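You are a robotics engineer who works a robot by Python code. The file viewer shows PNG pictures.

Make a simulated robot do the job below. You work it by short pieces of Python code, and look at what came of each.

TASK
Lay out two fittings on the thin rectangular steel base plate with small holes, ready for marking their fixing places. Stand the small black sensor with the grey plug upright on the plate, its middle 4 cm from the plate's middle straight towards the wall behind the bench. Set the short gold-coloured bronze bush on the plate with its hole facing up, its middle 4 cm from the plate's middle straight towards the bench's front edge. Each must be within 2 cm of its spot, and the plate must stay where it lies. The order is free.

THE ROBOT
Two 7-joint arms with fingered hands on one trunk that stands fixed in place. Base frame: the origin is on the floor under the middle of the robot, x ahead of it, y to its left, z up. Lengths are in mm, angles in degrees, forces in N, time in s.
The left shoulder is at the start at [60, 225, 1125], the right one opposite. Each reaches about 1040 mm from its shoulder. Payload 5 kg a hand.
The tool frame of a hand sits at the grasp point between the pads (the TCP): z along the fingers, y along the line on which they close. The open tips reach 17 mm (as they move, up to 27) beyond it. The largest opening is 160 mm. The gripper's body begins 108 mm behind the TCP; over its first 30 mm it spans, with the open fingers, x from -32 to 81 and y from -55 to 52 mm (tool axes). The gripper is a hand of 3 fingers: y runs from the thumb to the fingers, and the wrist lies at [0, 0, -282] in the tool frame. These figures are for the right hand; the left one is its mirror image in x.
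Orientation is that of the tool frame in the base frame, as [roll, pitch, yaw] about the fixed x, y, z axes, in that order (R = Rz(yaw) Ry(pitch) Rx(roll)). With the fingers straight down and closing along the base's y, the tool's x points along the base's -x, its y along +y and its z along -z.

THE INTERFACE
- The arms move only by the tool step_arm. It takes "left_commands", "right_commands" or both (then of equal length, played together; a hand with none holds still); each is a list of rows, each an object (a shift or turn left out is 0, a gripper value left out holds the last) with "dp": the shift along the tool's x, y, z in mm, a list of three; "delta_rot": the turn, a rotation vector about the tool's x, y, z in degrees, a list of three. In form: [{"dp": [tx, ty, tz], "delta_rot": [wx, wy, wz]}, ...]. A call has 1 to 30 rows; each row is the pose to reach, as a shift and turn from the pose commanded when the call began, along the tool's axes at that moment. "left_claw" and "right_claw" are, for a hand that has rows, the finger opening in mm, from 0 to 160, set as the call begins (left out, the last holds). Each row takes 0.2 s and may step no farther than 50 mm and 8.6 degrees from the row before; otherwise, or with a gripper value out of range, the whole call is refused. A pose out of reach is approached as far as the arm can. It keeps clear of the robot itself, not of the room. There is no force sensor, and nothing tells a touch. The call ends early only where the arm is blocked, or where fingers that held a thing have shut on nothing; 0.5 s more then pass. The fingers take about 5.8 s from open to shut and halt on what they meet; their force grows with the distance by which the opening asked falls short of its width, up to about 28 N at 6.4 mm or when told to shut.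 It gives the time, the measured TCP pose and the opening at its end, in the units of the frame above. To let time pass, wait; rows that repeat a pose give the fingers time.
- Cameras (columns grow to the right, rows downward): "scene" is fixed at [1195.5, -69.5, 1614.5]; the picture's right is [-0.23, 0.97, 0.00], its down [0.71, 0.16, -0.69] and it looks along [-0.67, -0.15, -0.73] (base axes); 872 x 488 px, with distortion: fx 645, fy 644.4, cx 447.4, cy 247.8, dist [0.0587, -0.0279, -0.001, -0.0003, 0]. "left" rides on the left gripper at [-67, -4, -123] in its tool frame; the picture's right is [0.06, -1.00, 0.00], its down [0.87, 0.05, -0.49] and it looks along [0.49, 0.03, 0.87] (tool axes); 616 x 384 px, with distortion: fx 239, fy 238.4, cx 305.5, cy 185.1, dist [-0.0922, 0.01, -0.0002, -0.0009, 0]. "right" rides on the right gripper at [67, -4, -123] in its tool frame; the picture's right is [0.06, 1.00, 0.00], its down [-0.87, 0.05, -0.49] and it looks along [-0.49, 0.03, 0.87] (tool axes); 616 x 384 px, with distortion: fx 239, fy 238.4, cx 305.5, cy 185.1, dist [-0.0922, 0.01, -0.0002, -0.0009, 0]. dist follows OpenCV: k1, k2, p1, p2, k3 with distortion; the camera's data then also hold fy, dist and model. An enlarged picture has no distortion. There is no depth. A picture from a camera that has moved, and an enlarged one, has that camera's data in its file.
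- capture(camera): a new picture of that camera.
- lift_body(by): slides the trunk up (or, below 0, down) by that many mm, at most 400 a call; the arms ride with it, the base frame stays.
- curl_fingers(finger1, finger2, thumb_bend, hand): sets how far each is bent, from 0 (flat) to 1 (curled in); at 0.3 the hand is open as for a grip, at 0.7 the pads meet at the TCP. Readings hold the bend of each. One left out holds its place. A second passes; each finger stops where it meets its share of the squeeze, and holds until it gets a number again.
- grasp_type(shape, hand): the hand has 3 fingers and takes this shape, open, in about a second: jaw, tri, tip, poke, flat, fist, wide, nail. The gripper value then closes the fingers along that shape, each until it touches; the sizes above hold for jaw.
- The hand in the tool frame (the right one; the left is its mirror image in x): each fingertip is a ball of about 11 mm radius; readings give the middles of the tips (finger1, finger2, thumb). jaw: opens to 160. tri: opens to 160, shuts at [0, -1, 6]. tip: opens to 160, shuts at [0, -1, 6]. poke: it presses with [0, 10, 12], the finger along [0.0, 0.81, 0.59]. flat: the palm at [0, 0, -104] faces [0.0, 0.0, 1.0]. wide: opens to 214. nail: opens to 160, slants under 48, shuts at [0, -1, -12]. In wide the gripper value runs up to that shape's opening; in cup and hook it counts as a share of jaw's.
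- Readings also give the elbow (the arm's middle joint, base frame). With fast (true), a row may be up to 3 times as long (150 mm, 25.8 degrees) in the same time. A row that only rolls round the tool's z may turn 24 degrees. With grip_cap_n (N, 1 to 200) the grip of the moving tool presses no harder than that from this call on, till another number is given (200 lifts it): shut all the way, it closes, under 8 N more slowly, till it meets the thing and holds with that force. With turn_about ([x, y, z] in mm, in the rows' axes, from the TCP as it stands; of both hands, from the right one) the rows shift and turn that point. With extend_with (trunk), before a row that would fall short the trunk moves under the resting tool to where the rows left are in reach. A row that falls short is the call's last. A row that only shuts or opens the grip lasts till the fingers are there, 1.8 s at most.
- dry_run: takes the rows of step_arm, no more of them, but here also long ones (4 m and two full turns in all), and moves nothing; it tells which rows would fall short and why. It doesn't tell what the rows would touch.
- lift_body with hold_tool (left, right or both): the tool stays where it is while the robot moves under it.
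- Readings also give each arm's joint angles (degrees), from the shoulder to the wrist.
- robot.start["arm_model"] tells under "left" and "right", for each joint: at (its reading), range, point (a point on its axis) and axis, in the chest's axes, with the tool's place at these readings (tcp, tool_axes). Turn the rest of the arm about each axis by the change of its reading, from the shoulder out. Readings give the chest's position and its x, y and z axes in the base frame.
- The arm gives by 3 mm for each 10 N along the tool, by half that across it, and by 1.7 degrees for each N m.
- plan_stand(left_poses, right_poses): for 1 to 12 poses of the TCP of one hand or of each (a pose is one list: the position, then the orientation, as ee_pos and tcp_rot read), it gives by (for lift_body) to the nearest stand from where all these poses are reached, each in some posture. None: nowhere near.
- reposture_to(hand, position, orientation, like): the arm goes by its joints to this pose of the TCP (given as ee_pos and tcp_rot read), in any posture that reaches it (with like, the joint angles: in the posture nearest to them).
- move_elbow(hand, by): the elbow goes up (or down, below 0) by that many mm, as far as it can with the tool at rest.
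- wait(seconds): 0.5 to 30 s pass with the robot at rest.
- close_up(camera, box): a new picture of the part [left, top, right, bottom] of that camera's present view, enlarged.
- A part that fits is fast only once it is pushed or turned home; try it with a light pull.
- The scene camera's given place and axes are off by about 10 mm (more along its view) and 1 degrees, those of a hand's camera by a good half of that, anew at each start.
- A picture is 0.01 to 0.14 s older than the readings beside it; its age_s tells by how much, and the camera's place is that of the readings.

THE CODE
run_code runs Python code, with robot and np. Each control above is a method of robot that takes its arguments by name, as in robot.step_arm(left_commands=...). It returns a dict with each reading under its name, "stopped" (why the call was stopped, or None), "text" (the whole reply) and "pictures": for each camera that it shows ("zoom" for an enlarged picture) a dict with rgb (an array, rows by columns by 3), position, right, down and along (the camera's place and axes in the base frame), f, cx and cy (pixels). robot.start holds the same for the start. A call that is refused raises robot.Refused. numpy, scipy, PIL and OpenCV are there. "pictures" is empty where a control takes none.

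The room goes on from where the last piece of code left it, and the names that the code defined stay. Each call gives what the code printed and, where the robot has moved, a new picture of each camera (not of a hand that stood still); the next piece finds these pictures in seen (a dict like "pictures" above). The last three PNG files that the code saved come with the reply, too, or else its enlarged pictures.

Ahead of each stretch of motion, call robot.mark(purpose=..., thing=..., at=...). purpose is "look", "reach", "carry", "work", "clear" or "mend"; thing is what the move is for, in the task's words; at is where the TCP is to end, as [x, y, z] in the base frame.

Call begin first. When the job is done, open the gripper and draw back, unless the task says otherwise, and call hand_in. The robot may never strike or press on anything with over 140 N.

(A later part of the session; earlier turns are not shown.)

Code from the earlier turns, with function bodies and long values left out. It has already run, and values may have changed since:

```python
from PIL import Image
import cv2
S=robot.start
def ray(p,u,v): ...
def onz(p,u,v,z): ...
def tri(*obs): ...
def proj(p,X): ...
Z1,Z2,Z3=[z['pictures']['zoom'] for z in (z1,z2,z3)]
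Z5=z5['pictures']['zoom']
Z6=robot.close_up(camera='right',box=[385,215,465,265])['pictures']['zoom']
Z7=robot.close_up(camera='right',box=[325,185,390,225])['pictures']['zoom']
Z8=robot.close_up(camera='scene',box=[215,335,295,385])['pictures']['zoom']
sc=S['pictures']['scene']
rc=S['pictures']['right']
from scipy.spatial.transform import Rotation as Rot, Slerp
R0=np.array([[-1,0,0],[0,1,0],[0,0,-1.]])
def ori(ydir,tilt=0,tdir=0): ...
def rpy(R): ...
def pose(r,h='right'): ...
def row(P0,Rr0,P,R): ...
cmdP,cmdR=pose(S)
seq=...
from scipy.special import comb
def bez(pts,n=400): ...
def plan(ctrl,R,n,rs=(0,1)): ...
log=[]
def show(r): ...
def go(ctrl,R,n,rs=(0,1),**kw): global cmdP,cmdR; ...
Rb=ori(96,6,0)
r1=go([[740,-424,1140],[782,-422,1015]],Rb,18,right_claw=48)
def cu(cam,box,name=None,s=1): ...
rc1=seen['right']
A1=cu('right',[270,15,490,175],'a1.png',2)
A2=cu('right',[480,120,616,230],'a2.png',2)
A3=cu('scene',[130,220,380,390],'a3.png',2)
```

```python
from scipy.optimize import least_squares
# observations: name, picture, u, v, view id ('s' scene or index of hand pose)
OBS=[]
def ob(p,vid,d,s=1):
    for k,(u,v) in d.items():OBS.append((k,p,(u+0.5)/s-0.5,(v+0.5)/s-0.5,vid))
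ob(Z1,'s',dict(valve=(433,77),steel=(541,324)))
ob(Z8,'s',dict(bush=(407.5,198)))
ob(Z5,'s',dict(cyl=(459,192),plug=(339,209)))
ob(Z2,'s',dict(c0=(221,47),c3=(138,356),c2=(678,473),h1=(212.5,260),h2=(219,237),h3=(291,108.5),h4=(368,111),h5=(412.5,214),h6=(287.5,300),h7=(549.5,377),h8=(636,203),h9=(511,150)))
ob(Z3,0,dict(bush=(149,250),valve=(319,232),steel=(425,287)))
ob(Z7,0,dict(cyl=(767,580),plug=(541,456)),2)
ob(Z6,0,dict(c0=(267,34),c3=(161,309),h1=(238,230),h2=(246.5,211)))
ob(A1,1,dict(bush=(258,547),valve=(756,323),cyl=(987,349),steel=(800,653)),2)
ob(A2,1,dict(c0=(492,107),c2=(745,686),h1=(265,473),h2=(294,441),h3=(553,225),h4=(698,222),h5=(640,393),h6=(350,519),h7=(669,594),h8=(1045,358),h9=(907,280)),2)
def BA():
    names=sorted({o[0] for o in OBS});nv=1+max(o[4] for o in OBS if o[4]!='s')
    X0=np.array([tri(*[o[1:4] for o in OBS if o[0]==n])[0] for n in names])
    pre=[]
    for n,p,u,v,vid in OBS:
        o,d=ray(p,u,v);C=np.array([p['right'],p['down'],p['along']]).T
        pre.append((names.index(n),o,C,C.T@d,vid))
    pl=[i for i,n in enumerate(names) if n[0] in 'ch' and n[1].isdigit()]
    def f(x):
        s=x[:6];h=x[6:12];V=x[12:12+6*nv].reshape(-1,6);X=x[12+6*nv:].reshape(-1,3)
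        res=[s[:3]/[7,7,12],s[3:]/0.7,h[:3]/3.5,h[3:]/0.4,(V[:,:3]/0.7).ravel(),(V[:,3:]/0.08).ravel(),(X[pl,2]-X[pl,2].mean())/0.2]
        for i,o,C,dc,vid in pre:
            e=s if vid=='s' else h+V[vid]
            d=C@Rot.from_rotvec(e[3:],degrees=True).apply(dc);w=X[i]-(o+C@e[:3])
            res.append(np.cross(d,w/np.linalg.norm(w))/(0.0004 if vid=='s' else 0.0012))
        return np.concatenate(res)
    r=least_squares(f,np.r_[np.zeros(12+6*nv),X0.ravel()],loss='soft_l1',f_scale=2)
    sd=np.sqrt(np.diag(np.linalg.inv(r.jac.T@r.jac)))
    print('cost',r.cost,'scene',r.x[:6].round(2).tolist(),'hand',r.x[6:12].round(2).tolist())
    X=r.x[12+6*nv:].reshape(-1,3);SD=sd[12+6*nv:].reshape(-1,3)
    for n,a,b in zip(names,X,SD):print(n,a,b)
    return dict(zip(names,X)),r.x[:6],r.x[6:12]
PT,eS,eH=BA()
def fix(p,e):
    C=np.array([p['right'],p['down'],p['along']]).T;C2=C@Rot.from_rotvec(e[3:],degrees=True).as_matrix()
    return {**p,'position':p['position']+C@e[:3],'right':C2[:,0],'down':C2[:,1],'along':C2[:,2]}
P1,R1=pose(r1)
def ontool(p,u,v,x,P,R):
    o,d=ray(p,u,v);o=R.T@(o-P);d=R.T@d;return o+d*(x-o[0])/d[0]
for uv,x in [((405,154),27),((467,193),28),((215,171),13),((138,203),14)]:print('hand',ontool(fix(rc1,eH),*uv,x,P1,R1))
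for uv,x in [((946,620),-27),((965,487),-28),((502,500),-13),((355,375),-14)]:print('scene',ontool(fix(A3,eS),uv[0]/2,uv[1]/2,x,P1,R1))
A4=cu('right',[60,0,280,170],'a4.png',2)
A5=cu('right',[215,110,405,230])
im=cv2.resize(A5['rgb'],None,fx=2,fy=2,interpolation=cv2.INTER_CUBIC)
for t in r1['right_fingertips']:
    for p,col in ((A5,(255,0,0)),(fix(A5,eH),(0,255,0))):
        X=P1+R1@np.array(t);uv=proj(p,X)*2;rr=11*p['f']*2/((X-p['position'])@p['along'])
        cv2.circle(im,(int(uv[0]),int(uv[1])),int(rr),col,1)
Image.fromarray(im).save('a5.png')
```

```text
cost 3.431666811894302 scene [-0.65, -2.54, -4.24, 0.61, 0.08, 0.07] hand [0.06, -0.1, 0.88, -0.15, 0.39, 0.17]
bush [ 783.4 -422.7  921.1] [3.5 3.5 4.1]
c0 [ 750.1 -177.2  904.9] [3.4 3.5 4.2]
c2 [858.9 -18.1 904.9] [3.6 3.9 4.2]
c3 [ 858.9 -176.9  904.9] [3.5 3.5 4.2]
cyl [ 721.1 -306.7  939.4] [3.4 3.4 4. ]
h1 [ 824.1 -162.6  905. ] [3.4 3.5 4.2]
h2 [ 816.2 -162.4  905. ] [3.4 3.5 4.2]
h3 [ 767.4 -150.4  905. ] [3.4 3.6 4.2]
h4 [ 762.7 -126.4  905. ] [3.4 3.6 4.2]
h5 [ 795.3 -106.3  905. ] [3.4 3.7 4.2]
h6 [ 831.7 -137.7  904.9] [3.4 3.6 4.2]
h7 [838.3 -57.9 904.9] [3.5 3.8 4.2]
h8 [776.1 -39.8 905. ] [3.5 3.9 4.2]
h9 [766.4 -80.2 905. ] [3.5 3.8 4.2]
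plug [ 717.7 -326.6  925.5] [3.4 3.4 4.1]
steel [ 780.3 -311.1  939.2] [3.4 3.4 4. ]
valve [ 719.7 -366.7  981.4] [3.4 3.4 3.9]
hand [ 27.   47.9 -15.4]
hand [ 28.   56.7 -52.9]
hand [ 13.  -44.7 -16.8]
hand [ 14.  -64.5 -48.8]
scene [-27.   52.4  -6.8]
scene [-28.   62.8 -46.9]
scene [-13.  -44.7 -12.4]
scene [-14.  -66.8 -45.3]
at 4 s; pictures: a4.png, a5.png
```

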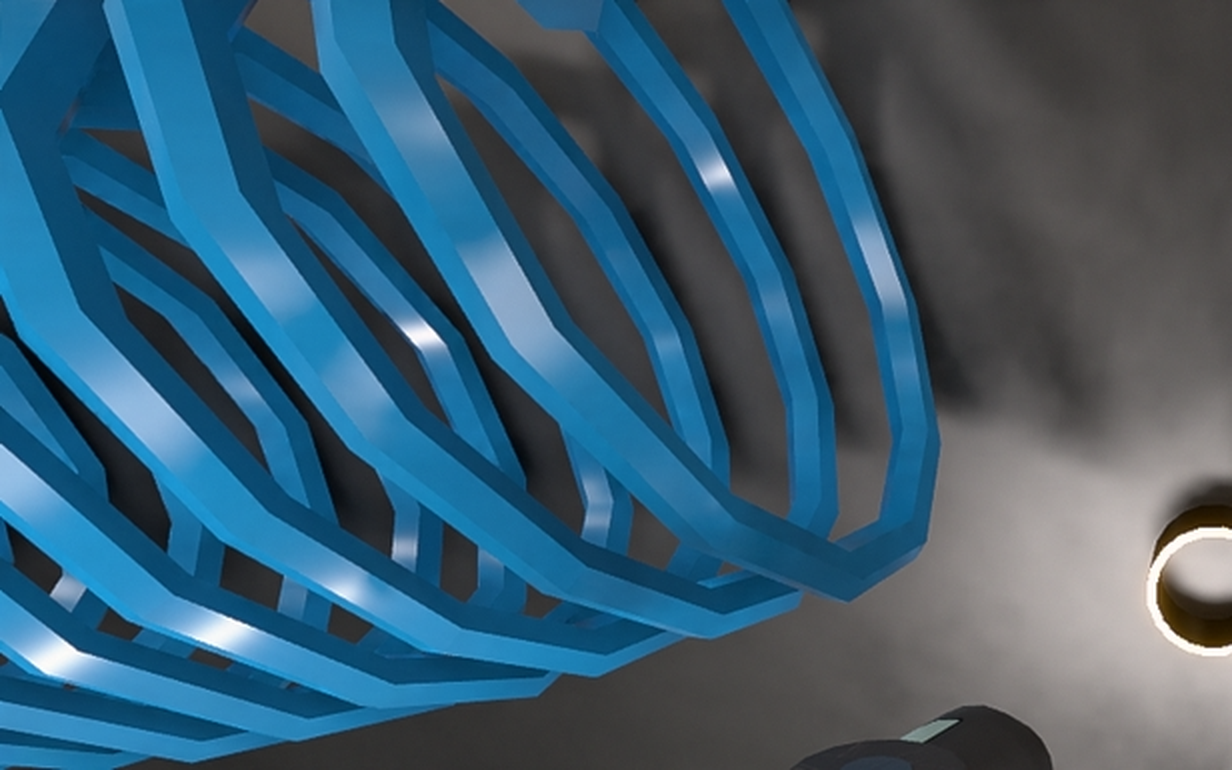

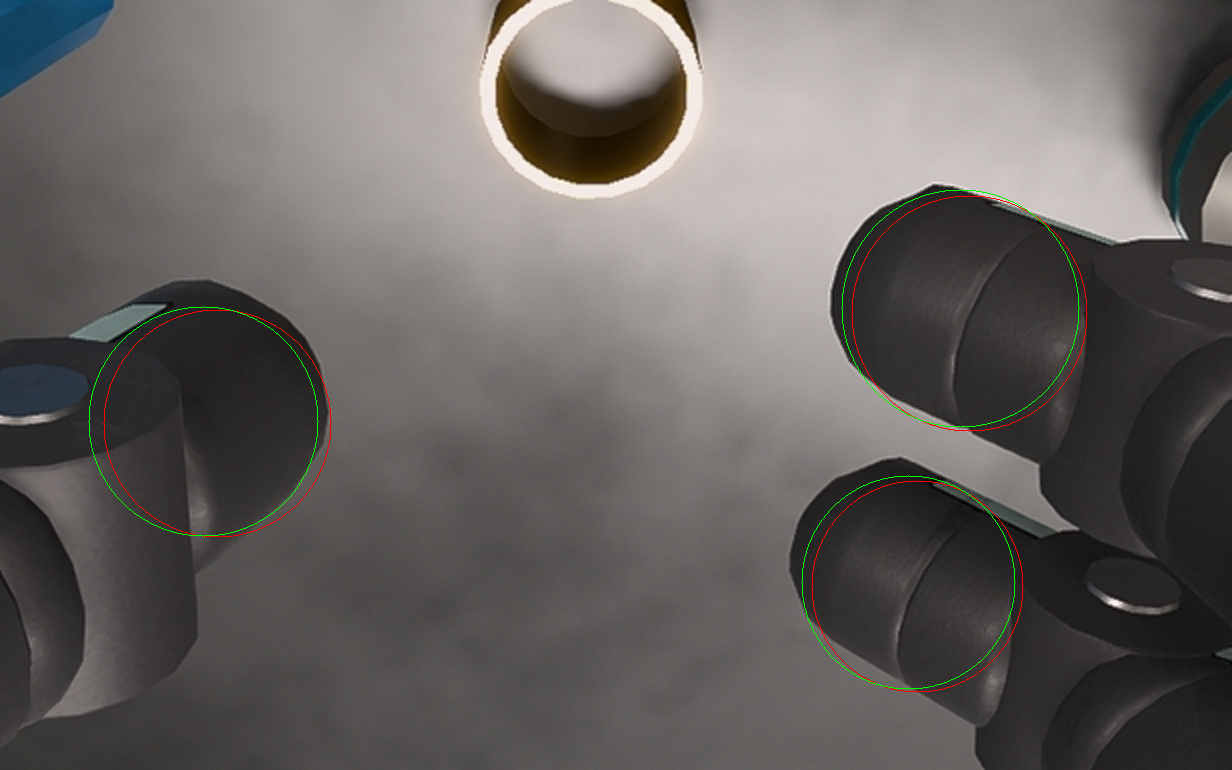

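```python
A6=cu('scene',[150,262,305,348])
im=cv2.resize(A6['rgb'],None,fx=2,fy=2,interpolation=cv2.INTER_CUBIC)
im=(255*(im/255.)**0.7).astype(np.uint8)
for t in r1['right_fingertips']:
    for p,col in ((A6,(255,0,0)),(fix(A6,eS),(0,255,0))):
        X=P1+R1@np.array(t);uv=proj(p,X)*2;rr=11*p['f']*2/((X-p['position'])@p['along'])
        cv2.circle(im,(int(uv[0]),int(uv[1])),int(rr),col,1);print(uv,rr)
Image.fromarray(im).save('a6.png')
A7=cu('right',[90,130,290,255],'a7.png',2)
A8=cu('right',[325,120,525,245],'a8.png',2)
print('coil',tri((fix(A4,eH),848/2,598/2),(fix(A3,eS),622/2,645/2)),tri((fix(A4,eH),925/2,545/2),(fix(A3,eS),665/2,595/2)))
```

```text
[1316.6  419.5] 103.48902906403572
[1321.2  521.2] 103.06568558944396
[1223.7  633.5] 106.59394998616273
[1228.8  735.3] 106.17547641763663
[622.1 445.6] 104.39155374933055
[629.3 548.3] 103.97774128014206
coil (array([ 780.8, -485. ,  952.4]), [12.3, 12.3]) (array([ 768.2, -474.7,  954.3]), [7.0, 7.0])
at 4 s; pictures: a6.png, a7.png, a8.png
```

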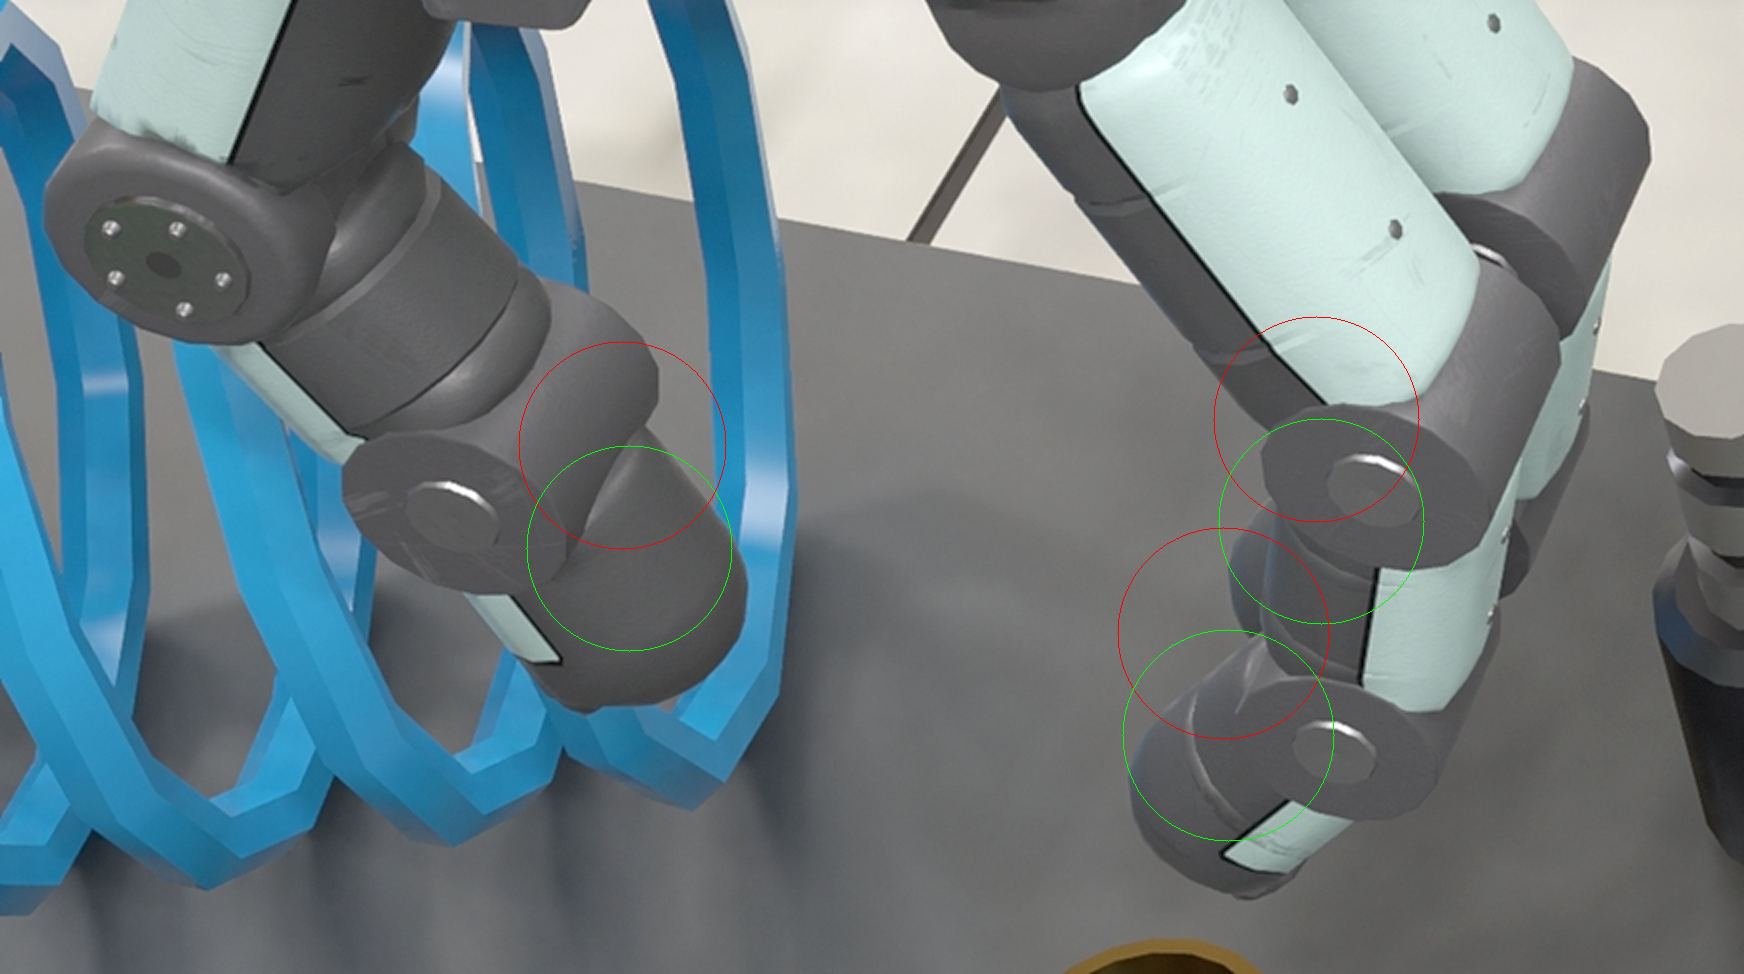

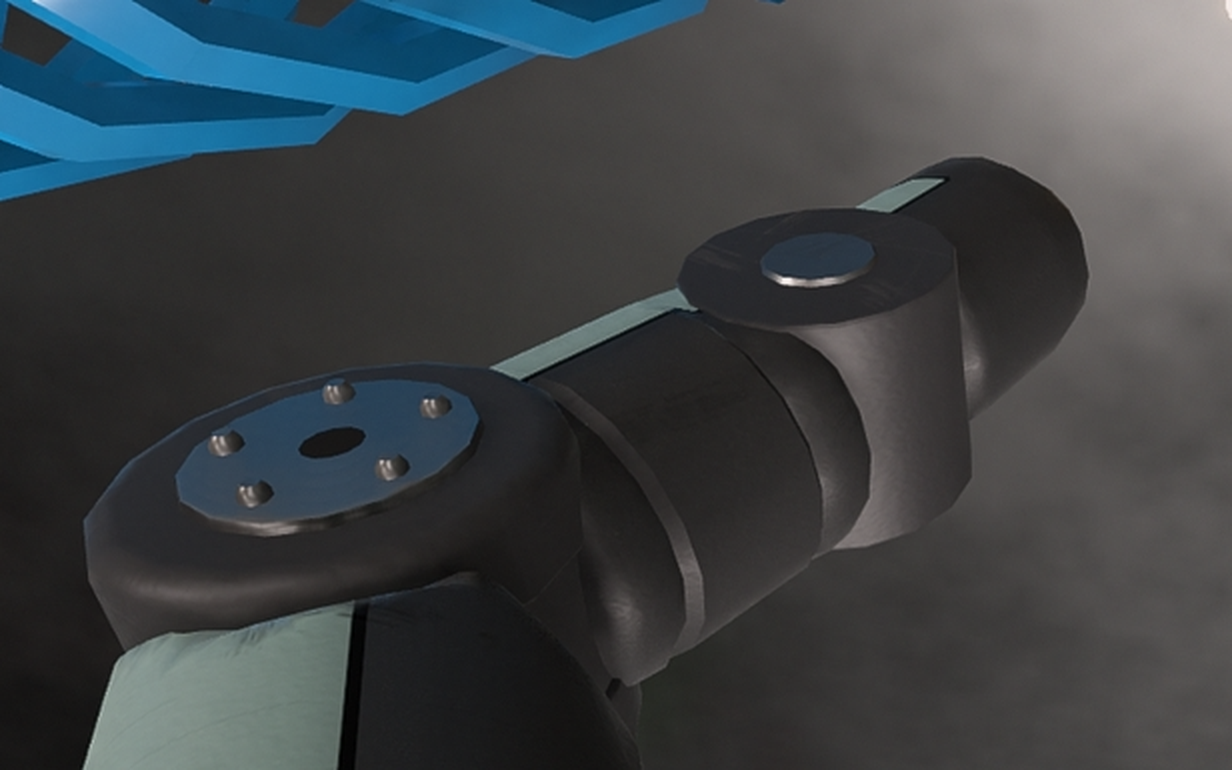

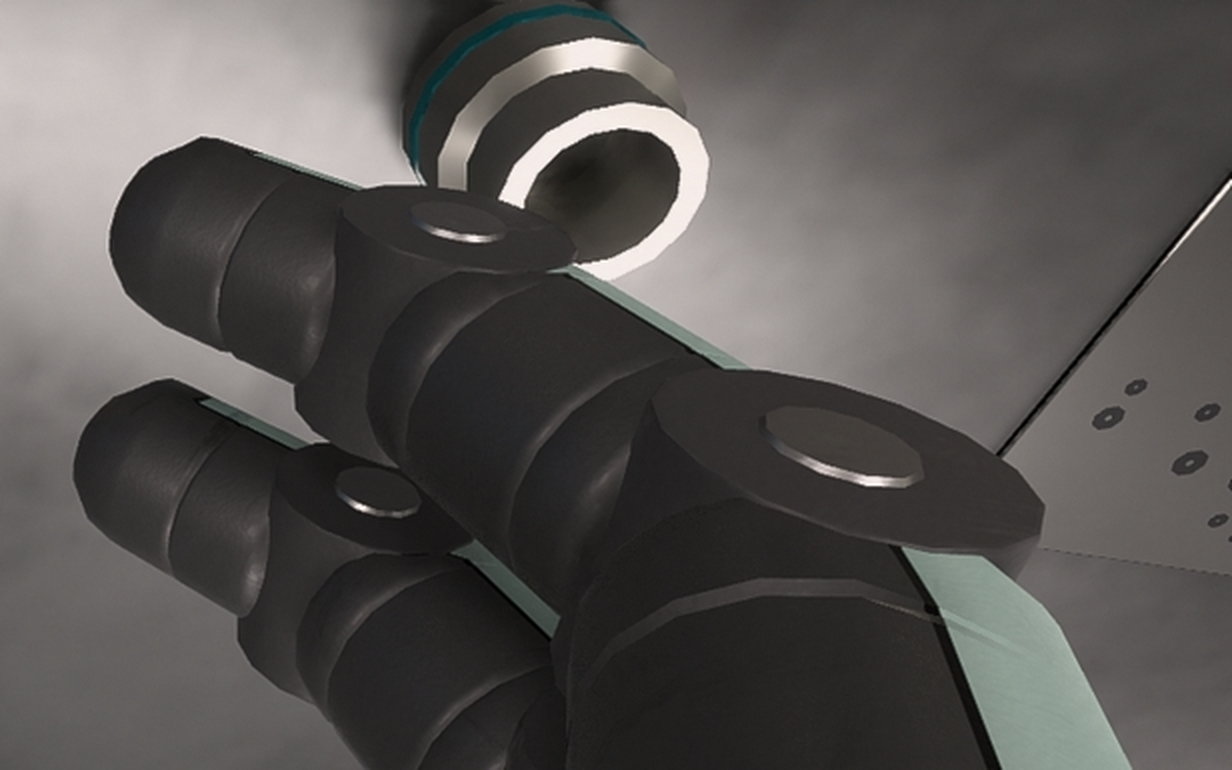

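```python
HOBS=[ # joint index, centre x, side, pic,u,v,cam
(0,0,-1,A6,163,265,'s'),(1,0,-1,A6,452,520,'s'),(2,-15,-1,A6,1372,494,'s'),(3,-15,-1,A6,1333,757,'s'),
(0,0,1,A7,332,442,'h'),(1,0,1,A7,818,256,'h'),(2,15,1,A8,843,443,'h'),(3,15,1,A8,459,218,'h'),(3,-15,1,A8,378,488,'h')]
TOBS=[([0,-35.5,5],A6,640,595,'s'),([-15,35,6],A6,1238,782,'s'),([15,35,6],A6,1333,568,'s'),([0,-35.5,5],A5,210,412,'h'),([15,35,6],A5,955,305,'h'),([-15,35,6],A5,900,577,'h')]
def prep(p,u,v):
    o,d=ray(p,u,v);C=np.array([p['right'],p['down'],p['along']]).T;return o,C,C.T@d
def BA(pr=None):
    names=sorted({o[0] for o in OBS});nv=1+max(o[4] for o in OBS if o[4]!='s')
    X0=np.array([tri(*[o[1:4] for o in OBS if o[0]==n])[0] for n in names])
    pre=[(names.index(n),*prep(p,u,v),vid) for n,p,u,v,vid in OBS]
    hp=[(j,cx,sd,*prep(p,u/2-.25,v/2-.25),c) for j,cx,sd,p,u,v,c in HOBS]
    tp=[(np.array(t,float),*prep(p,u/2-.25,v/2-.25),c) for t,p,u,v,c in TOBS]
    pl=[i for i,n in enumerate(names) if n[0] in 'ch' and n[1].isdigit()]
    def f(x):
        s=x[:6];h=x[6:12];J=x[12:24].reshape(4,3);V=x[24:24+6*nv].reshape(-1,6);X=x[24+6*nv:].reshape(-1,3)
        res=[s[:3]/[7,7,12],s[3:]/0.7,h[:3]/3.5,h[3:]/0.4,(V[:,:3]/0.7).ravel(),(V[:,3:]/0.08).ravel(),(X[pl,2]-X[pl,2].mean())/0.2,(J[:,0]-13)/3]
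        def miss(Y,o,C,dc,e):
            d=C@Rot.from_rotvec(e[3:],degrees=True).apply(dc);w=Y-(o+C@e[:3]);return np.cross(d,w),np.linalg.norm(w)
        for i,o,C,dc,vid in pre:
            m,l=miss(X[i],o,C,dc,s if vid=='s' else h+V[vid]);res.append(m/l/(0.0004 if vid=='s' else 0.0012))
        C1=hp[-1][4];sh=C1@V[1,:3]
        for j,cx,sd,o,C,dc,c in hp:
            Y=P1+R1@np.array([cx+sd*J[j,0],J[j,1],J[j,2]])+(sh if c=='s' else 0)
            res.append(miss(Y,o,C,dc,s if c=='s' else h)[0]/0.3)
        for t,o,C,dc,c in tp:
            res.append(miss(P1+R1@t+(sh if c=='s' else 0),o,C,dc,s if c=='s' else h)[0]/1.3)
        return np.concatenate(res)
    r=least_squares(f,np.r_[np.zeros(12),[14,-65,-47,13,-45,-15,13,58,-50,13,48,-13],np.zeros(6*nv),X0.ravel()],loss='soft_l1',f_scale=2)
    sd=np.sqrt(np.diag(np.linalg.inv(r.jac.T@r.jac)))
    print('cost',r.cost,'scene',r.x[:6].round(2).tolist(),'hand',r.x[6:12].round(2).tolist(),'J',r.x[12:24])
    X=r.x[24+6*nv:].reshape(-1,3);SD=sd[24+6*nv:].reshape(-1,3);V=r.x[24:24+6*nv].reshape(-1,6);print(V)
    for n,a,b in zip(names,X,SD):
        if n[0]!='h':print(n,a,b)
    return dict(zip(names,X)),r.x[:6],r.x[6:12],V
PT,eS,eH,V=BA()
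zp=PT['h5'][2]
C=[onz(fix(Z2,eS),*uv,zp) for uv in [(221,47),(714,145),(678,473),(138,356)]];print(C,np.mean(C,0))
zb=PT['bush'][2];f8=fix(Z8,eS)
print('rim r',[np.linalg.norm((onz(f8,*uv,zb)-PT['bush'])[:2]) for uv in [(286,217),(529,178),(425,98),(390,298)]])
for dz in (16,18,20):print(dz,[np.linalg.norm((onz(f8,*uv,zb-dz)-PT['bush'])[:2]) for uv in [(425,373),(465,363),(390,372)]])
```

```text
cost 6.313105393302468 scene [-1.1, -8.1, -4.45, 0.54, 0.06, -0.02] hand [-0.38, 0.7, -3.06, -0.17, 0.44, 0.03] J [ 14.2 -66.3 -51.4  12.3 -45.5 -16.6  11.6  62.1 -50.9  10.9  51.7 -10.9]
[[-0.3 -0.1  0.2  0.  -0.   0. ]
 [ 0.3  0.1 -0.1 -0.   0.   0. ]]
bush [ 781.6 -423.1  925.7] [0.9 0.9 1.5]
c0 [ 747.8 -178.3  909.3] [1.  1.5 1.6]
c2 [856.  -19.2 909.3] [1.4 2.2 1.7]
c3 [ 856.4 -177.8  909.3] [1.1 1.5 1.7]
cyl [ 719.2 -307.6  943.9] [0.9 1.  1.4]
plug [ 715.9 -327.4  930. ] [0.9 1.  1.5]
steel [ 778.2 -311.8  943.7] [0.9 1.  1.4]
valve [ 718.  -367.4  985.9] [0.8 0.9 1.2]
[array([ 747.8, -178.3,  909.3]), array([747.8, -19.7, 909.3]), array([856. , -19.2, 909.3]), array([ 856.4, -177.8,  909.3])] [802.  -98.8 909.3]
rim r [np.float64(15.835314481258587), np.float64(15.77628239588695), np.float64(16.127743740038824), np.float64(15.771795544755197)]
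16 [np.float64(17.03240479956781), np.float64(16.974288299865766), np.float64(16.885054482008275)]
18 [np.float64(15.660082643589408), np.float64(15.505664370794927), np.float64(15.723034039743625)]
20 [np.float64(14.30766025415627), np.float64(14.037255693866424), np.float64(14.618384666700749)]
at 4 s; pictures: none, as the robot has not moved
```

```python
f4=fix(A4,eH);f6=fix(A6,eS)
for a in [(695,808),(725,780),(780,692),(600,720),(620,715)]:
    print(a,[ (b,tri((f6,a[0]/2,a[1]/2),(f4,b[0]/2,b[1]/2))) for b in [(848,598),(925,545),(940,440),(735,495),(700,555)]])
A9=cu('scene',[120,235,300,365],'a9.png',2)
```

```text
(695, 808) [((848, 598), (array([ 779.4, -485.3,  956. ]), [12.6, 12.6])), ((925, 545), (array([ 773.3, -482.1,  944.4]), [3.8, 3.8])), ((940, 440), (array([ 759.5, -489.4,  922.9]), [1.4, 1.4])), ((735, 495), (array([ 767. , -503.7,  940.4]), [20.2, 20.2])), ((700, 555), (array([ 773.9, -499.9,  955.2]), [24.4, 24.4]))]
(725, 780) [((848, 598), (array([ 777.3, -482.8,  959.8]), [13.7, 13.7])), ((925, 545), (array([ 771.3, -479.8,  948.2]), [5.1, 5.1])), ((940, 440), (array([ 757.8, -486.9,  927.1]), [0.1, 0.1])), ((735, 495), (array([ 765.2, -500.5,  944.9]), [21.1, 21.1])), ((700, 555), (array([ 771.9, -496.8,  959.5]), [25.2, 25.2]))]
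(780, 692) [((848, 598), (array([ 771.7, -477.3,  971.1]), [15.0, 15.0])), ((925, 545), (array([ 766.1, -474.6,  960. ]), [7.0, 7.0])), ((940, 440), (array([ 753.3, -481.2,  940.3]), [2.5, 2.5])), ((735, 495), (array([ 760.3, -493.3,  958.1]), [21.9, 21.9])), ((700, 555), (array([ 766.6, -489.8,  971.5]), [25.7, 25.7]))]
(600, 720) [((848, 598), (array([ 777.2, -488.3,  965.8]), [6.3, 6.3])), ((925, 545), (array([ 771.4, -484.7,  956.3]), [2.2, 2.2])), ((940, 440), (array([ 758.4, -491.3,  937.2]), [7.2, 7.2])), ((735, 495), (array([ 765.2, -506.8,  949.8]), [13.4, 13.4])), ((700, 555), (array([ 771.9, -503.4,  963.3]), [17.6, 17.6]))]
(620, 715) [((848, 598), (array([ 776.5, -487.1,  966.6]), [7.2, 7.2])), ((925, 545), (array([ 770.7, -483.6,  956.9]), [1.2, 1.2])), ((940, 440), (array([ 757.7, -490.1,  937.8]), [6.1, 6.1])), ((735, 495), (array([ 764.6, -505.2,  950.9]), [14.3, 14.3])), ((700, 555), (array([ 771.2, -501.8,  964.4]), [18.5, 18.5]))]
at 4 s; pictures: a9.png
```

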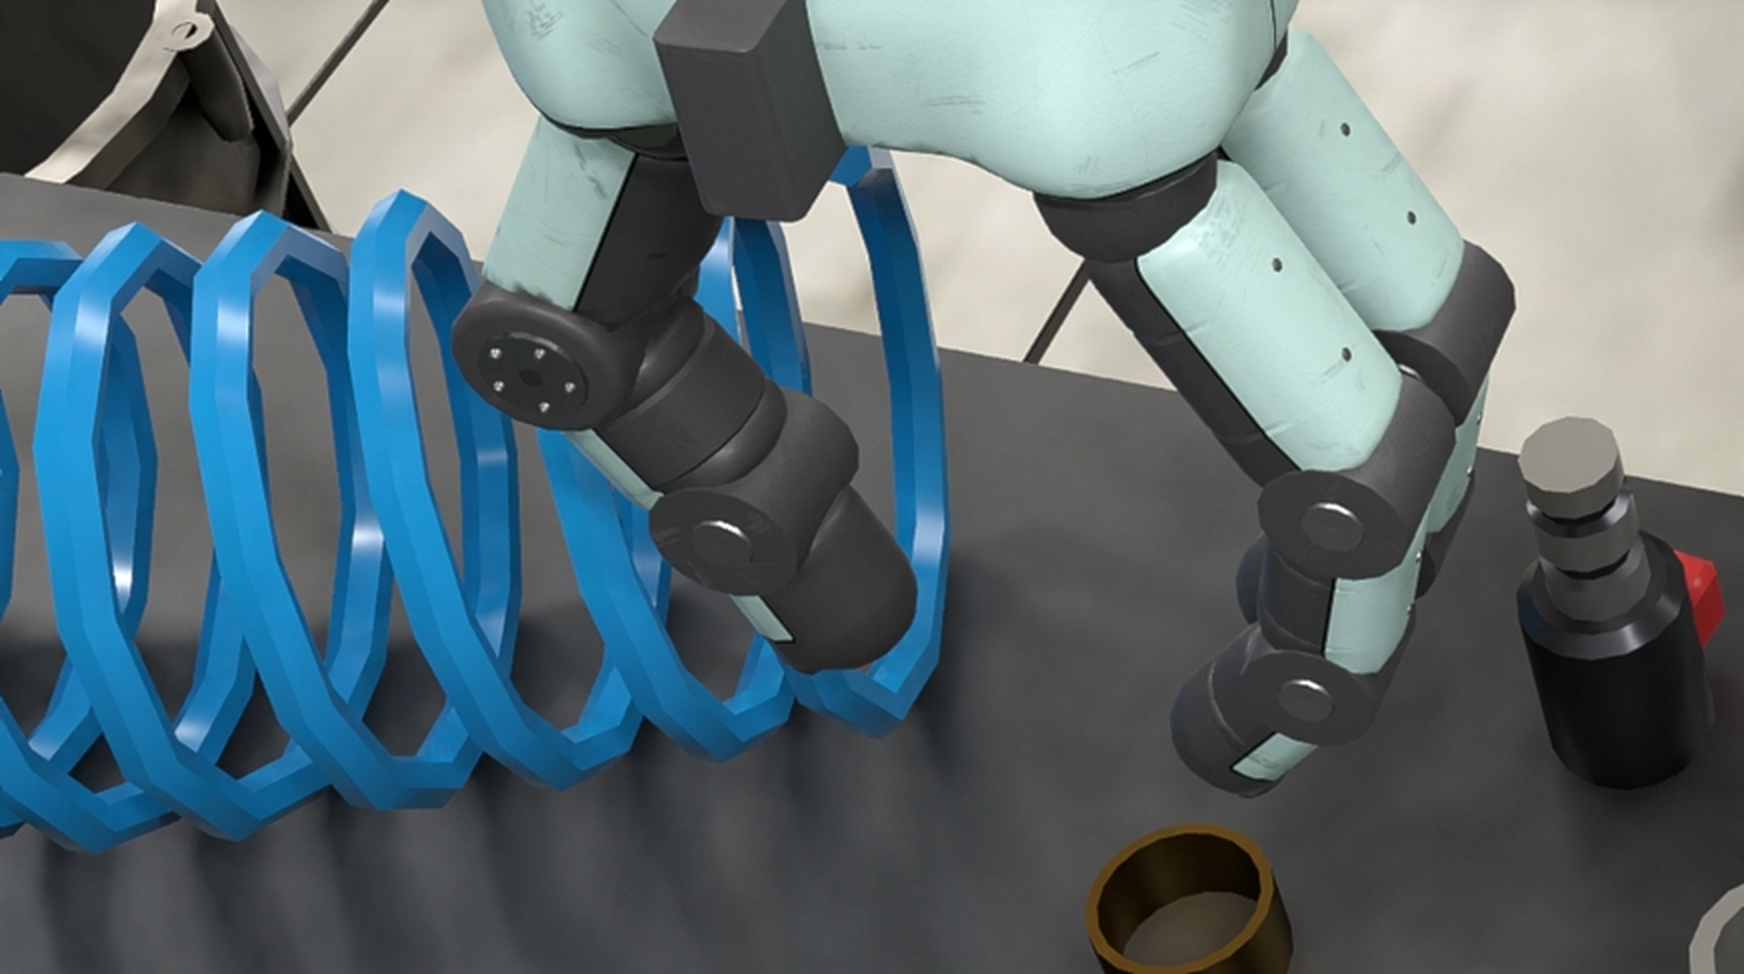

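```python
def projN(p,X):
    d=X-p['position'];z=d@p['along'];x=d@p['right']/z;y=d@p['down']/z
    if p.get('dist') is not None:
        k1,k2,p1,p2,k3=p['dist'];r=x*x+y*y;s=1+k1*r+k2*r*r
        x,y=x*s+2*p1*x*y+p2*(r+2*x*x),y*s+p1*(r+2*y*y)+2*p2*x*y
    return p['cx']+p['f']*x,p['cy']+p.get('fy',p['f'])*y
G=np.stack(np.meshgrid(np.arange(680,850,1.5),np.arange(-580,-450,1.5),np.arange(908,1030,1.5),indexing='ij'),-1).reshape(-1,3)
for p in (fix(sc,eS),fix(rc,eH+V[0]),fix(rc1,eH+V[1])):
    im=p['rgb'].astype(int);m=((im[...,2]-im[...,0]>35)).astype(np.uint8);m=cv2.dilate(m,np.ones((3,3),np.uint8))
    u,v=projN(p,G);u=np.round(u).astype(int);v=np.round(v).astype(int);ins=(u>=0)&(v>=0)&(u<m.shape[1])&(v<m.shape[0])
    keep=np.ones(len(G),bool);keep[ins]=m[v[ins],u[ins]]>0;G=G[keep]
coil=G
for z in range(910,1030,10):
    g=coil[(coil[:,2]>=z)&(coil[:,2]<z+10)]
    print(z,[(x,float(g[(g[:,0]>=x)&(g[:,0]<x+10),1].max())) for x in range(740,820,10) if ((g[:,0]>=x)&(g[:,0]<x+10)).any()])
from scipy.spatial import cKDTree
def cylpts(c,r,z0,z1):
    return np.array([[c[0]+q*np.cos(a),c[1]+q*np.sin(a),z] for a in np.linspace(0,6.283,40) for z in np.arange(z1,z0,-2) for q in (r,r/2)])
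ZB=907.5
obst={'coil':cKDTree(coil),'valve':cKDTree(np.r_[cylpts(PT['valve'],16.5,ZB,957),cylpts(PT['valve'],9.5,950,986),cylpts(PT['valve']+[-21,0,0],9,ZB,950)]),
'steel':cKDTree(np.r_[cylpts(PT['steel'],20,ZB,931),cylpts(PT['steel'],15.5,925,944)])}
def handsph(w):
    d=(w-48)/2;out=[]
    for x,sg,js in ((0,-1,[(35+d,5,12),(45.5+.8*d,-16.6,13),(66.3+.45*d,-51.4,15.5),(42,-105,15)]),(15,1,[(35+d,6,11.5),(51.7+.8*d,-11,12),(62+.45*d,-51,13.5),(38,-105,14)]),(-15,1,[(35+d,6,11.5),(51.7+.8*d,-11,12),(62+.45*d,-51,13.5),(38,-105,14)])):
        js=np.array(js)
        for a,b in zip(js,js[1:]):
            for t in np.linspace(0,1,8):
                q=a+(b-a)*t;out.append([x,sg*q[0],q[1],q[2]])
    return np.array(out)
def clear(P,R,w):
    H=handsph(w);X=np.array(P)+H[:,:3]@R.T
    return {k:round(float((t.query(X)[0]-H[:,3]).min()),1) for k,t in obst.items()}
def clearpath(pl,w):
    c=[clear(P,R,w) for P,R in pl];return {k:min(a[k] for a in c) for k in obst}
for yd in (90,96,100,104,108,112,116):
    print(yd,clearpath([([782,-423,z],ori(yd,5,0)) for z in range(928,1015,8)],46))
```

```text
910 [(740, -490.0), (750, -490.0), (760, -512.5), (770, -523.0), (780, -541.0), (790, -566.5)]
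920 [(740, -487.0), (750, -487.0), (760, -487.0), (770, -508.0), (780, -532.0), (790, -556.0), (800, -578.5)]
930 [(740, -484.0), (750, -484.0), (760, -484.0), (770, -485.5), (780, -506.5), (790, -527.5), (800, -547.0), (810, -572.5)]
940 [(740, -482.5), (750, -482.5), (760, -482.5), (770, -484.0), (780, -491.5), (790, -517.0), (800, -538.0), (810, -554.5)]
950 [(740, -481.0), (750, -481.0), (760, -481.0), (770, -482.5), (780, -491.5), (790, -511.0), (800, -526.0), (810, -548.5)]
960 [(740, -479.5), (750, -479.5), (760, -481.0), (770, -482.5), (780, -493.0), (790, -514.0), (800, -535.0), (810, -550.0)]
970 [(740, -478.0), (750, -479.5), (760, -482.5), (770, -484.0), (780, -502.0), (790, -526.0), (800, -536.5), (810, -556.0)]
980 [(740, -478.0), (750, -479.5), (760, -484.0), (770, -485.5), (780, -503.5), (790, -526.0), (800, -544.0), (810, -569.5)]
990 [(740, -478.0), (750, -482.5), (760, -484.0), (770, -493.0), (780, -512.5), (790, -533.5), (800, -551.5), (810, -577.0)]
1000 [(740, -484.0), (750, -484.0), (760, -491.5), (770, -509.5), (780, -532.0), (790, -557.5), (800, -577.0)]
1010 [(740, -484.0), (750, -487.0), (760, -506.5), (770, -527.5), (780, -551.5), (790, -572.5)]
1020 [(740, -490.0), (750, -505.0), (760, -527.5), (770, -547.0), (780, -569.5)]
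90 {'coil': -12.4, 'valve': 17.0, 'steel': 29.7}
96 {'coil': -6.0, 'valve': 11.1, 'steel': 29.2}
100 {'coil': -1.7, 'valve': 7.4, 'steel': 27.9}
104 {'coil': 2.4, 'valve': 3.9, 'steel': 27.2}
108 {'coil': 6.8, 'valve': 0.8, 'steel': 26.9}
112 {'coil': 10.9, 'valve': -1.9, 'steel': 27.1}
116 {'coil': 14.9, 'valve': -3.9, 'steel': 27.9}
at 4 s; pictures: none, as the robot has not moved
```

```python
def lean(yd,tx,ty):return ori(yd,np.hypot(tx,ty),np.degrees(np.arctan2(ty,tx)))
for yd in (0,10,15,20,25,30,35,40,45,50,60,160,170,180,190):
    print(yd,clearpath([([782,-423,z],lean(yd,4,0)) for z in range(928,1015,8)],46))
for yd in (100,104,108):
  for tx in (2,4):
    for ty in (0,-4,-8):
        R=lean(yd,tx,ty);W=np.array([782,-423,928])-282*R[:,2]
        print(yd,tx,ty,clearpath([([782,-423,z],R) for z in range(928,1015,8)],42),round(np.linalg.norm(W-[60.6,-225.3,1125])))
```

```text
0 {'coil': 36.9, 'valve': 25.1, 'steel': 72.0}
10 {'coil': 26.9, 'valve': 34.9, 'steel': 65.6}
15 {'coil': 21.3, 'valve': 39.7, 'steel': 62.5}
20 {'coil': 15.6, 'valve': 44.3, 'steel': 59.2}
25 {'coil': 9.8, 'valve': 48.3, 'steel': 55.5}
30 {'coil': 4.2, 'valve': 52.0, 'steel': 51.5}
35 {'coil': -1.1, 'valve': 55.1, 'steel': 47.4}
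40 {'coil': -5.8, 'valve': 55.9, 'steel': 43.3}
45 {'coil': -9.5, 'valve': 52.7, 'steel': 39.5}
50 {'coil': -12.4, 'valve': 49.5, 'steel': 36.1}
60 {'coil': -14.8, 'valve': 43.0, 'steel': 30.5}
160 {'coil': 39.7, 'valve': -3.4, 'steel': 56.5}
170 {'coil': 31.8, 'valve': 2.7, 'steel': 62.9}
180 {'coil': 23.3, 'valve': 11.6, 'steel': 69.2}
190 {'coil': 13.7, 'valve': 21.5, 'steel': 75.7}
100 2 0 {'coil': 0.6, 'valve': 9.6, 'steel': 29.3} 743
100 2 -4 {'coil': 3.0, 'valve': 9.2, 'steel': 26.2} 738
100 2 -8 {'coil': 5.5, 'valve': 8.8, 'steel': 22.5} 734
100 4 0 {'coil': -0.8, 'valve': 8.4, 'steel': 29.3} 734
100 4 -4 {'coil': 1.5, 'valve': 7.8, 'steel': 26.1} 729
100 4 -8 {'coil': 4.2, 'valve': 7.5, 'steel': 22.3} 724
104 2 0 {'coil': 4.8, 'valve': 6.2, 'steel': 28.6} 743
104 2 -4 {'coil': 7.0, 'valve': 5.7, 'steel': 25.6} 738
104 2 -8 {'coil': 9.5, 'valve': 5.0, 'steel': 21.8} 734
104 4 0 {'coil': 3.4, 'valve': 5.0, 'steel': 28.6} 734
104 4 -4 {'coil': 5.6, 'valve': 4.2, 'steel': 25.5} 729
104 4 -8 {'coil': 8.1, 'valve': 3.7, 'steel': 21.8} 724
108 2 0 {'coil': 8.8, 'valve': 3.3, 'steel': 28.4} 743
108 2 -4 {'coil': 11.2, 'valve': 2.5, 'steel': 25.4} 738
108 2 -8 {'coil': 13.6, 'valve': 1.4, 'steel': 21.8} 734
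108 4 0 {'coil': 7.6, 'valve': 2.1, 'steel': 28.3} 734
108 4 -4 {'coil': 9.8, 'valve': 0.9, 'steel': 25.4} 729
108 4 -8 {'coil': 12.2, 'valve': 0.1, 'steel': 21.7} 724
at 4 s; pictures: none, as the robot has not moved
```

```python
Rb=lean(104,3,-1.5)
Gb=np.array([781.6,-423.1,922.5])-Rb@np.array([0,1.8,6]);print(Gb)
off=np.array([1.7,-1.0,-1.2])
tgt=Gb+[0,0,24]-off
print(robot.dry_run(right_commands=[row(cmdP,cmdR,tgt,Rb),row(cmdP,cmdR,Gb-off,Rb),row(cmdP,cmdR,Gb+[0,0,90],Rb)])['text'])
print(clearpath([(P+off,R) for P,R in plan([tgt],Rb,8,(0,.6))],43))
robot.mark(purpose='reach',thing='bronze bush',at=[float(v) for v in Gb])
r2=go([tgt],Rb,8,(0,.6),right_claw=42)
B1=cu('right',[205,90,405,215],'b1.png',2)
B2=cu('scene',[170,270,370,390],'b2.png',2)
```

```text
[ 781.7 -424.7  928.6]
every row is in reach
right fingertips at the last pose, as now bent (base frame): [[760.0, -395.0, 1010.0], [789.0, -388.0, 1011.0], [791.0, -460.0, 1014.0]]
{'coil': 9.8, 'valve': 10.6, 'steel': 37.0}
stopped None clock 6.0
right_ee_pos [781.7, -425.0, 952.7]
right_tcp_rot [-177.9, 2.5, -166.0]
right_grip_width 39.9
right_bend [0.59, 0.59, 0.6]
right_fingertips [[15.1, 32.3, 6.9], [-14.6, 32.3, 7.7], [0.8, -33.1, 4.8]]
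right_joint angles [12.9, 59.5, 4.5, 37.3, -52.4, 92.2, -138.5]
right_elbow [420.8, -359.6, 1260.0]
chest position [0.7, -0.6, 1124.8]
tips base [array([ 759.7, -397.5,  944. ]), array([ 788.5, -390.3,  944.5]), array([ 789.1, -457.4,  949.1])]
at 6 s; pictures: scene, right, b1.png, b2.png
```

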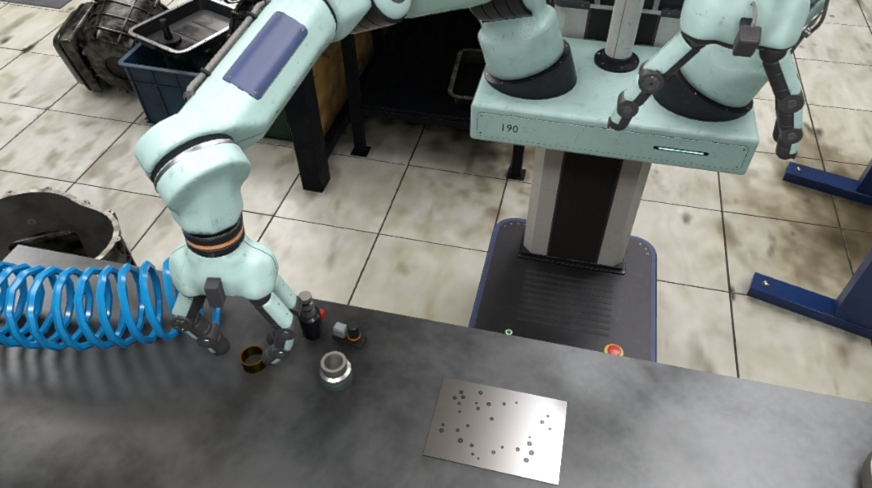

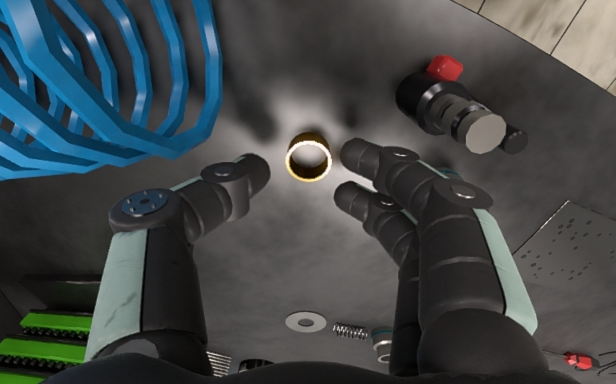

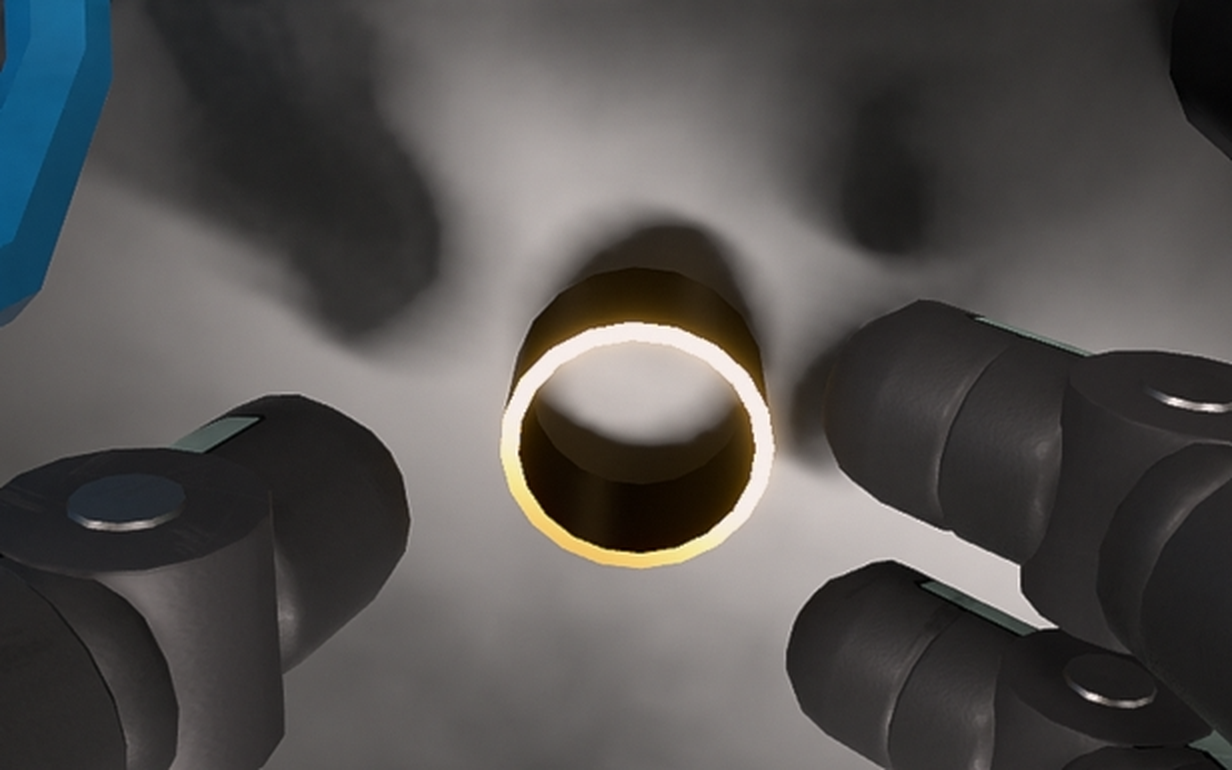

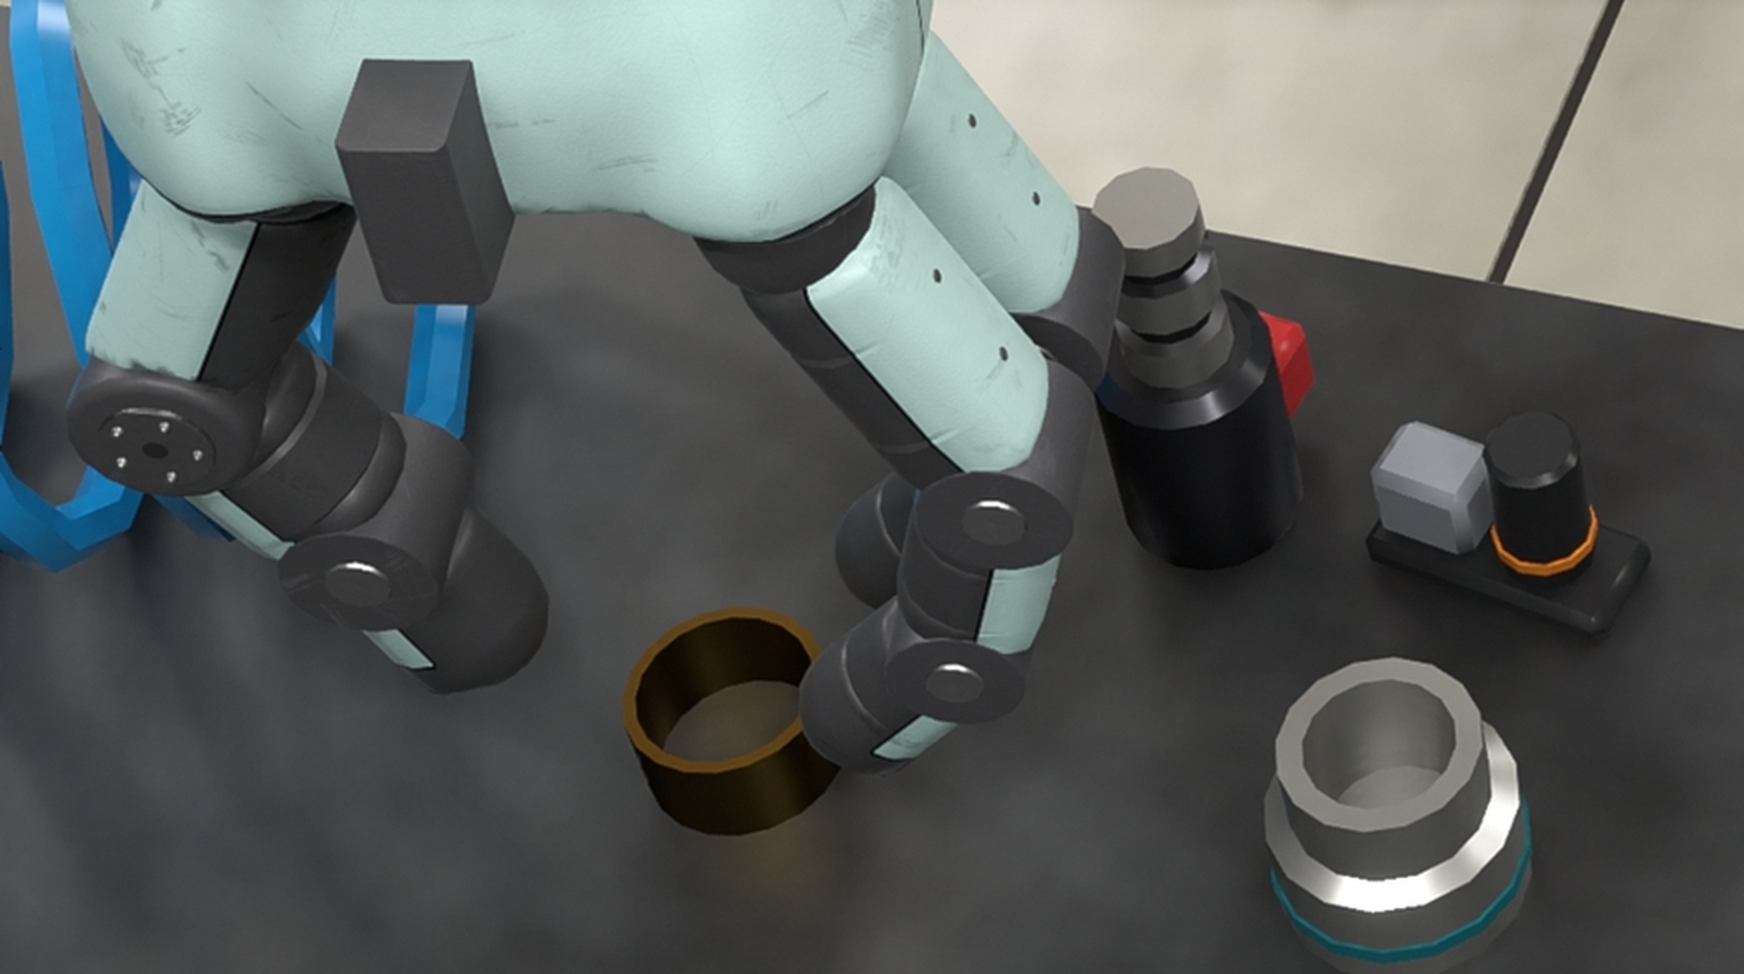

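```python
rc2=seen['right']
print(proj(fix(B1,eH),PT['bush'])*2, proj(fix(rc2,eH),PT['valve']),proj(fix(rc2,eH),PT['c0']))
ob(B1,2,dict(bush=(638,445)),2);ob(rc2,2,dict(valve=(485.5,133.5),c0=(568,200)))
PT,eS,eH,V=BA()
print(clearpath([(Gb+[0,0,z],Rb) for z in range(0,90,6)],42))
```

```text
[634.6 436.9] [487.  131.5] [568.4 199.3]
cost 7.307845035308217 scene [-1.33, -8.05, -5.93, 0.53, 0.11, -0.06] hand [-0.41, 0.63, -3.3, -0.19, 0.45, 0.03] J [ 14.2 -66.5 -51.3  12.3 -45.6 -16.4  11.7  62.2 -51.   11.   51.7 -11. ]
[[-0.2 -0.1  0.2  0.  -0.   0. ]
 [ 0.4  0.4  0.3 -0.   0.  -0. ]
 [-0.1 -0.3 -0.4  0.  -0.   0. ]]
bush [ 782.1 -422.7  925.4] [0.7 0.8 1.3]
c0 [ 748.1 -177.6  909.1] [0.9 1.3 1.4]
c2 [856.5 -18.3 909.1] [1.2 2.  1.5]
c3 [ 856.9 -177.1  909.1] [1.  1.3 1.4]
cyl [ 719.5 -307.2  943.6] [0.7 0.9 1.2]
plug [ 716.2 -327.   929.7] [0.8 0.9 1.3]
steel [ 778.7 -311.4  943.4] [0.7 0.9 1.2]
valve [ 718.3 -367.1  985.6] [0.7 0.8 1.1]
{'coil': 4.0, 'valve': 5.4, 'steel': 29.5}
at 6 s; pictures: none, as the robot has not moved
```

```python
robot.mark(purpose='reach',thing='bronze bush',at=[782.4,-424.6,928.6])
r3=go([cmdP+[0.7,0.4,-24]],Rb,5)
def grip(w,n=1,**kw):
    r=robot.step_arm(right_commands=[{'dp':[0,0,0]}]*n,right_claw=w,**kw);log.append(r);show(r);return r
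if not r3['stopped']:
    r4=grip(0,grip_cap_n=10)
B1=cu('right',[205,110,405,235],'b1.png',2)
B2=cu('scene',[170,280,370,400],'b2.png',1)
```

```text
stopped None clock 7.5
right_ee_pos [780.9, -423.8, 930.0]
right_tcp_rot [-178.1, 2.5, -165.9]
right_grip_width 40.5
right_bend [0.6, 0.59, 0.6]
right_fingertips [[15.4, 30.1, 5.9], [-14.6, 32.3, 7.7], [0.8, -33.1, 4.8]]
right_joint angles [13.6, 60.4, 4.9, 38.9, -51.6, 89.1, -136.7]
right_elbow [417.7, -359.8, 1254.6]
chest position [0.4, -0.5, 1124.8]
tips base [array([ 759. , -398.5,  922.4]), array([ 787.6, -389.1,  921.9]), array([ 788.4, -456.2,  926.3])]
stopped None clock 9.0
right_ee_pos [781.2, -423.9, 929.6]
right_tcp_rot [-178.1, 2.6, -166.1]
right_grip_width 19.3
right_bend [0.64, 0.64, 0.66]
right_fingertips [[15.7, 23.3, 6.1], [-14.4, 20.4, 7.3], [0.6, -21.3, 4.9]]
right_joint angles [13.7, 60.4, 4.9, 39.0, -51.5, 88.9, -136.5]
right_elbow [417.7, -359.8, 1254.6]
chest position [0.4, -0.4, 1124.8]
tips base [array([ 760.7, -405.2,  922. ]), array([ 790.7, -400.8,  922.3]), array([ 786. , -444.8,  925.4])]
at 9 s; pictures: scene, right, b1.png, b2.png
```

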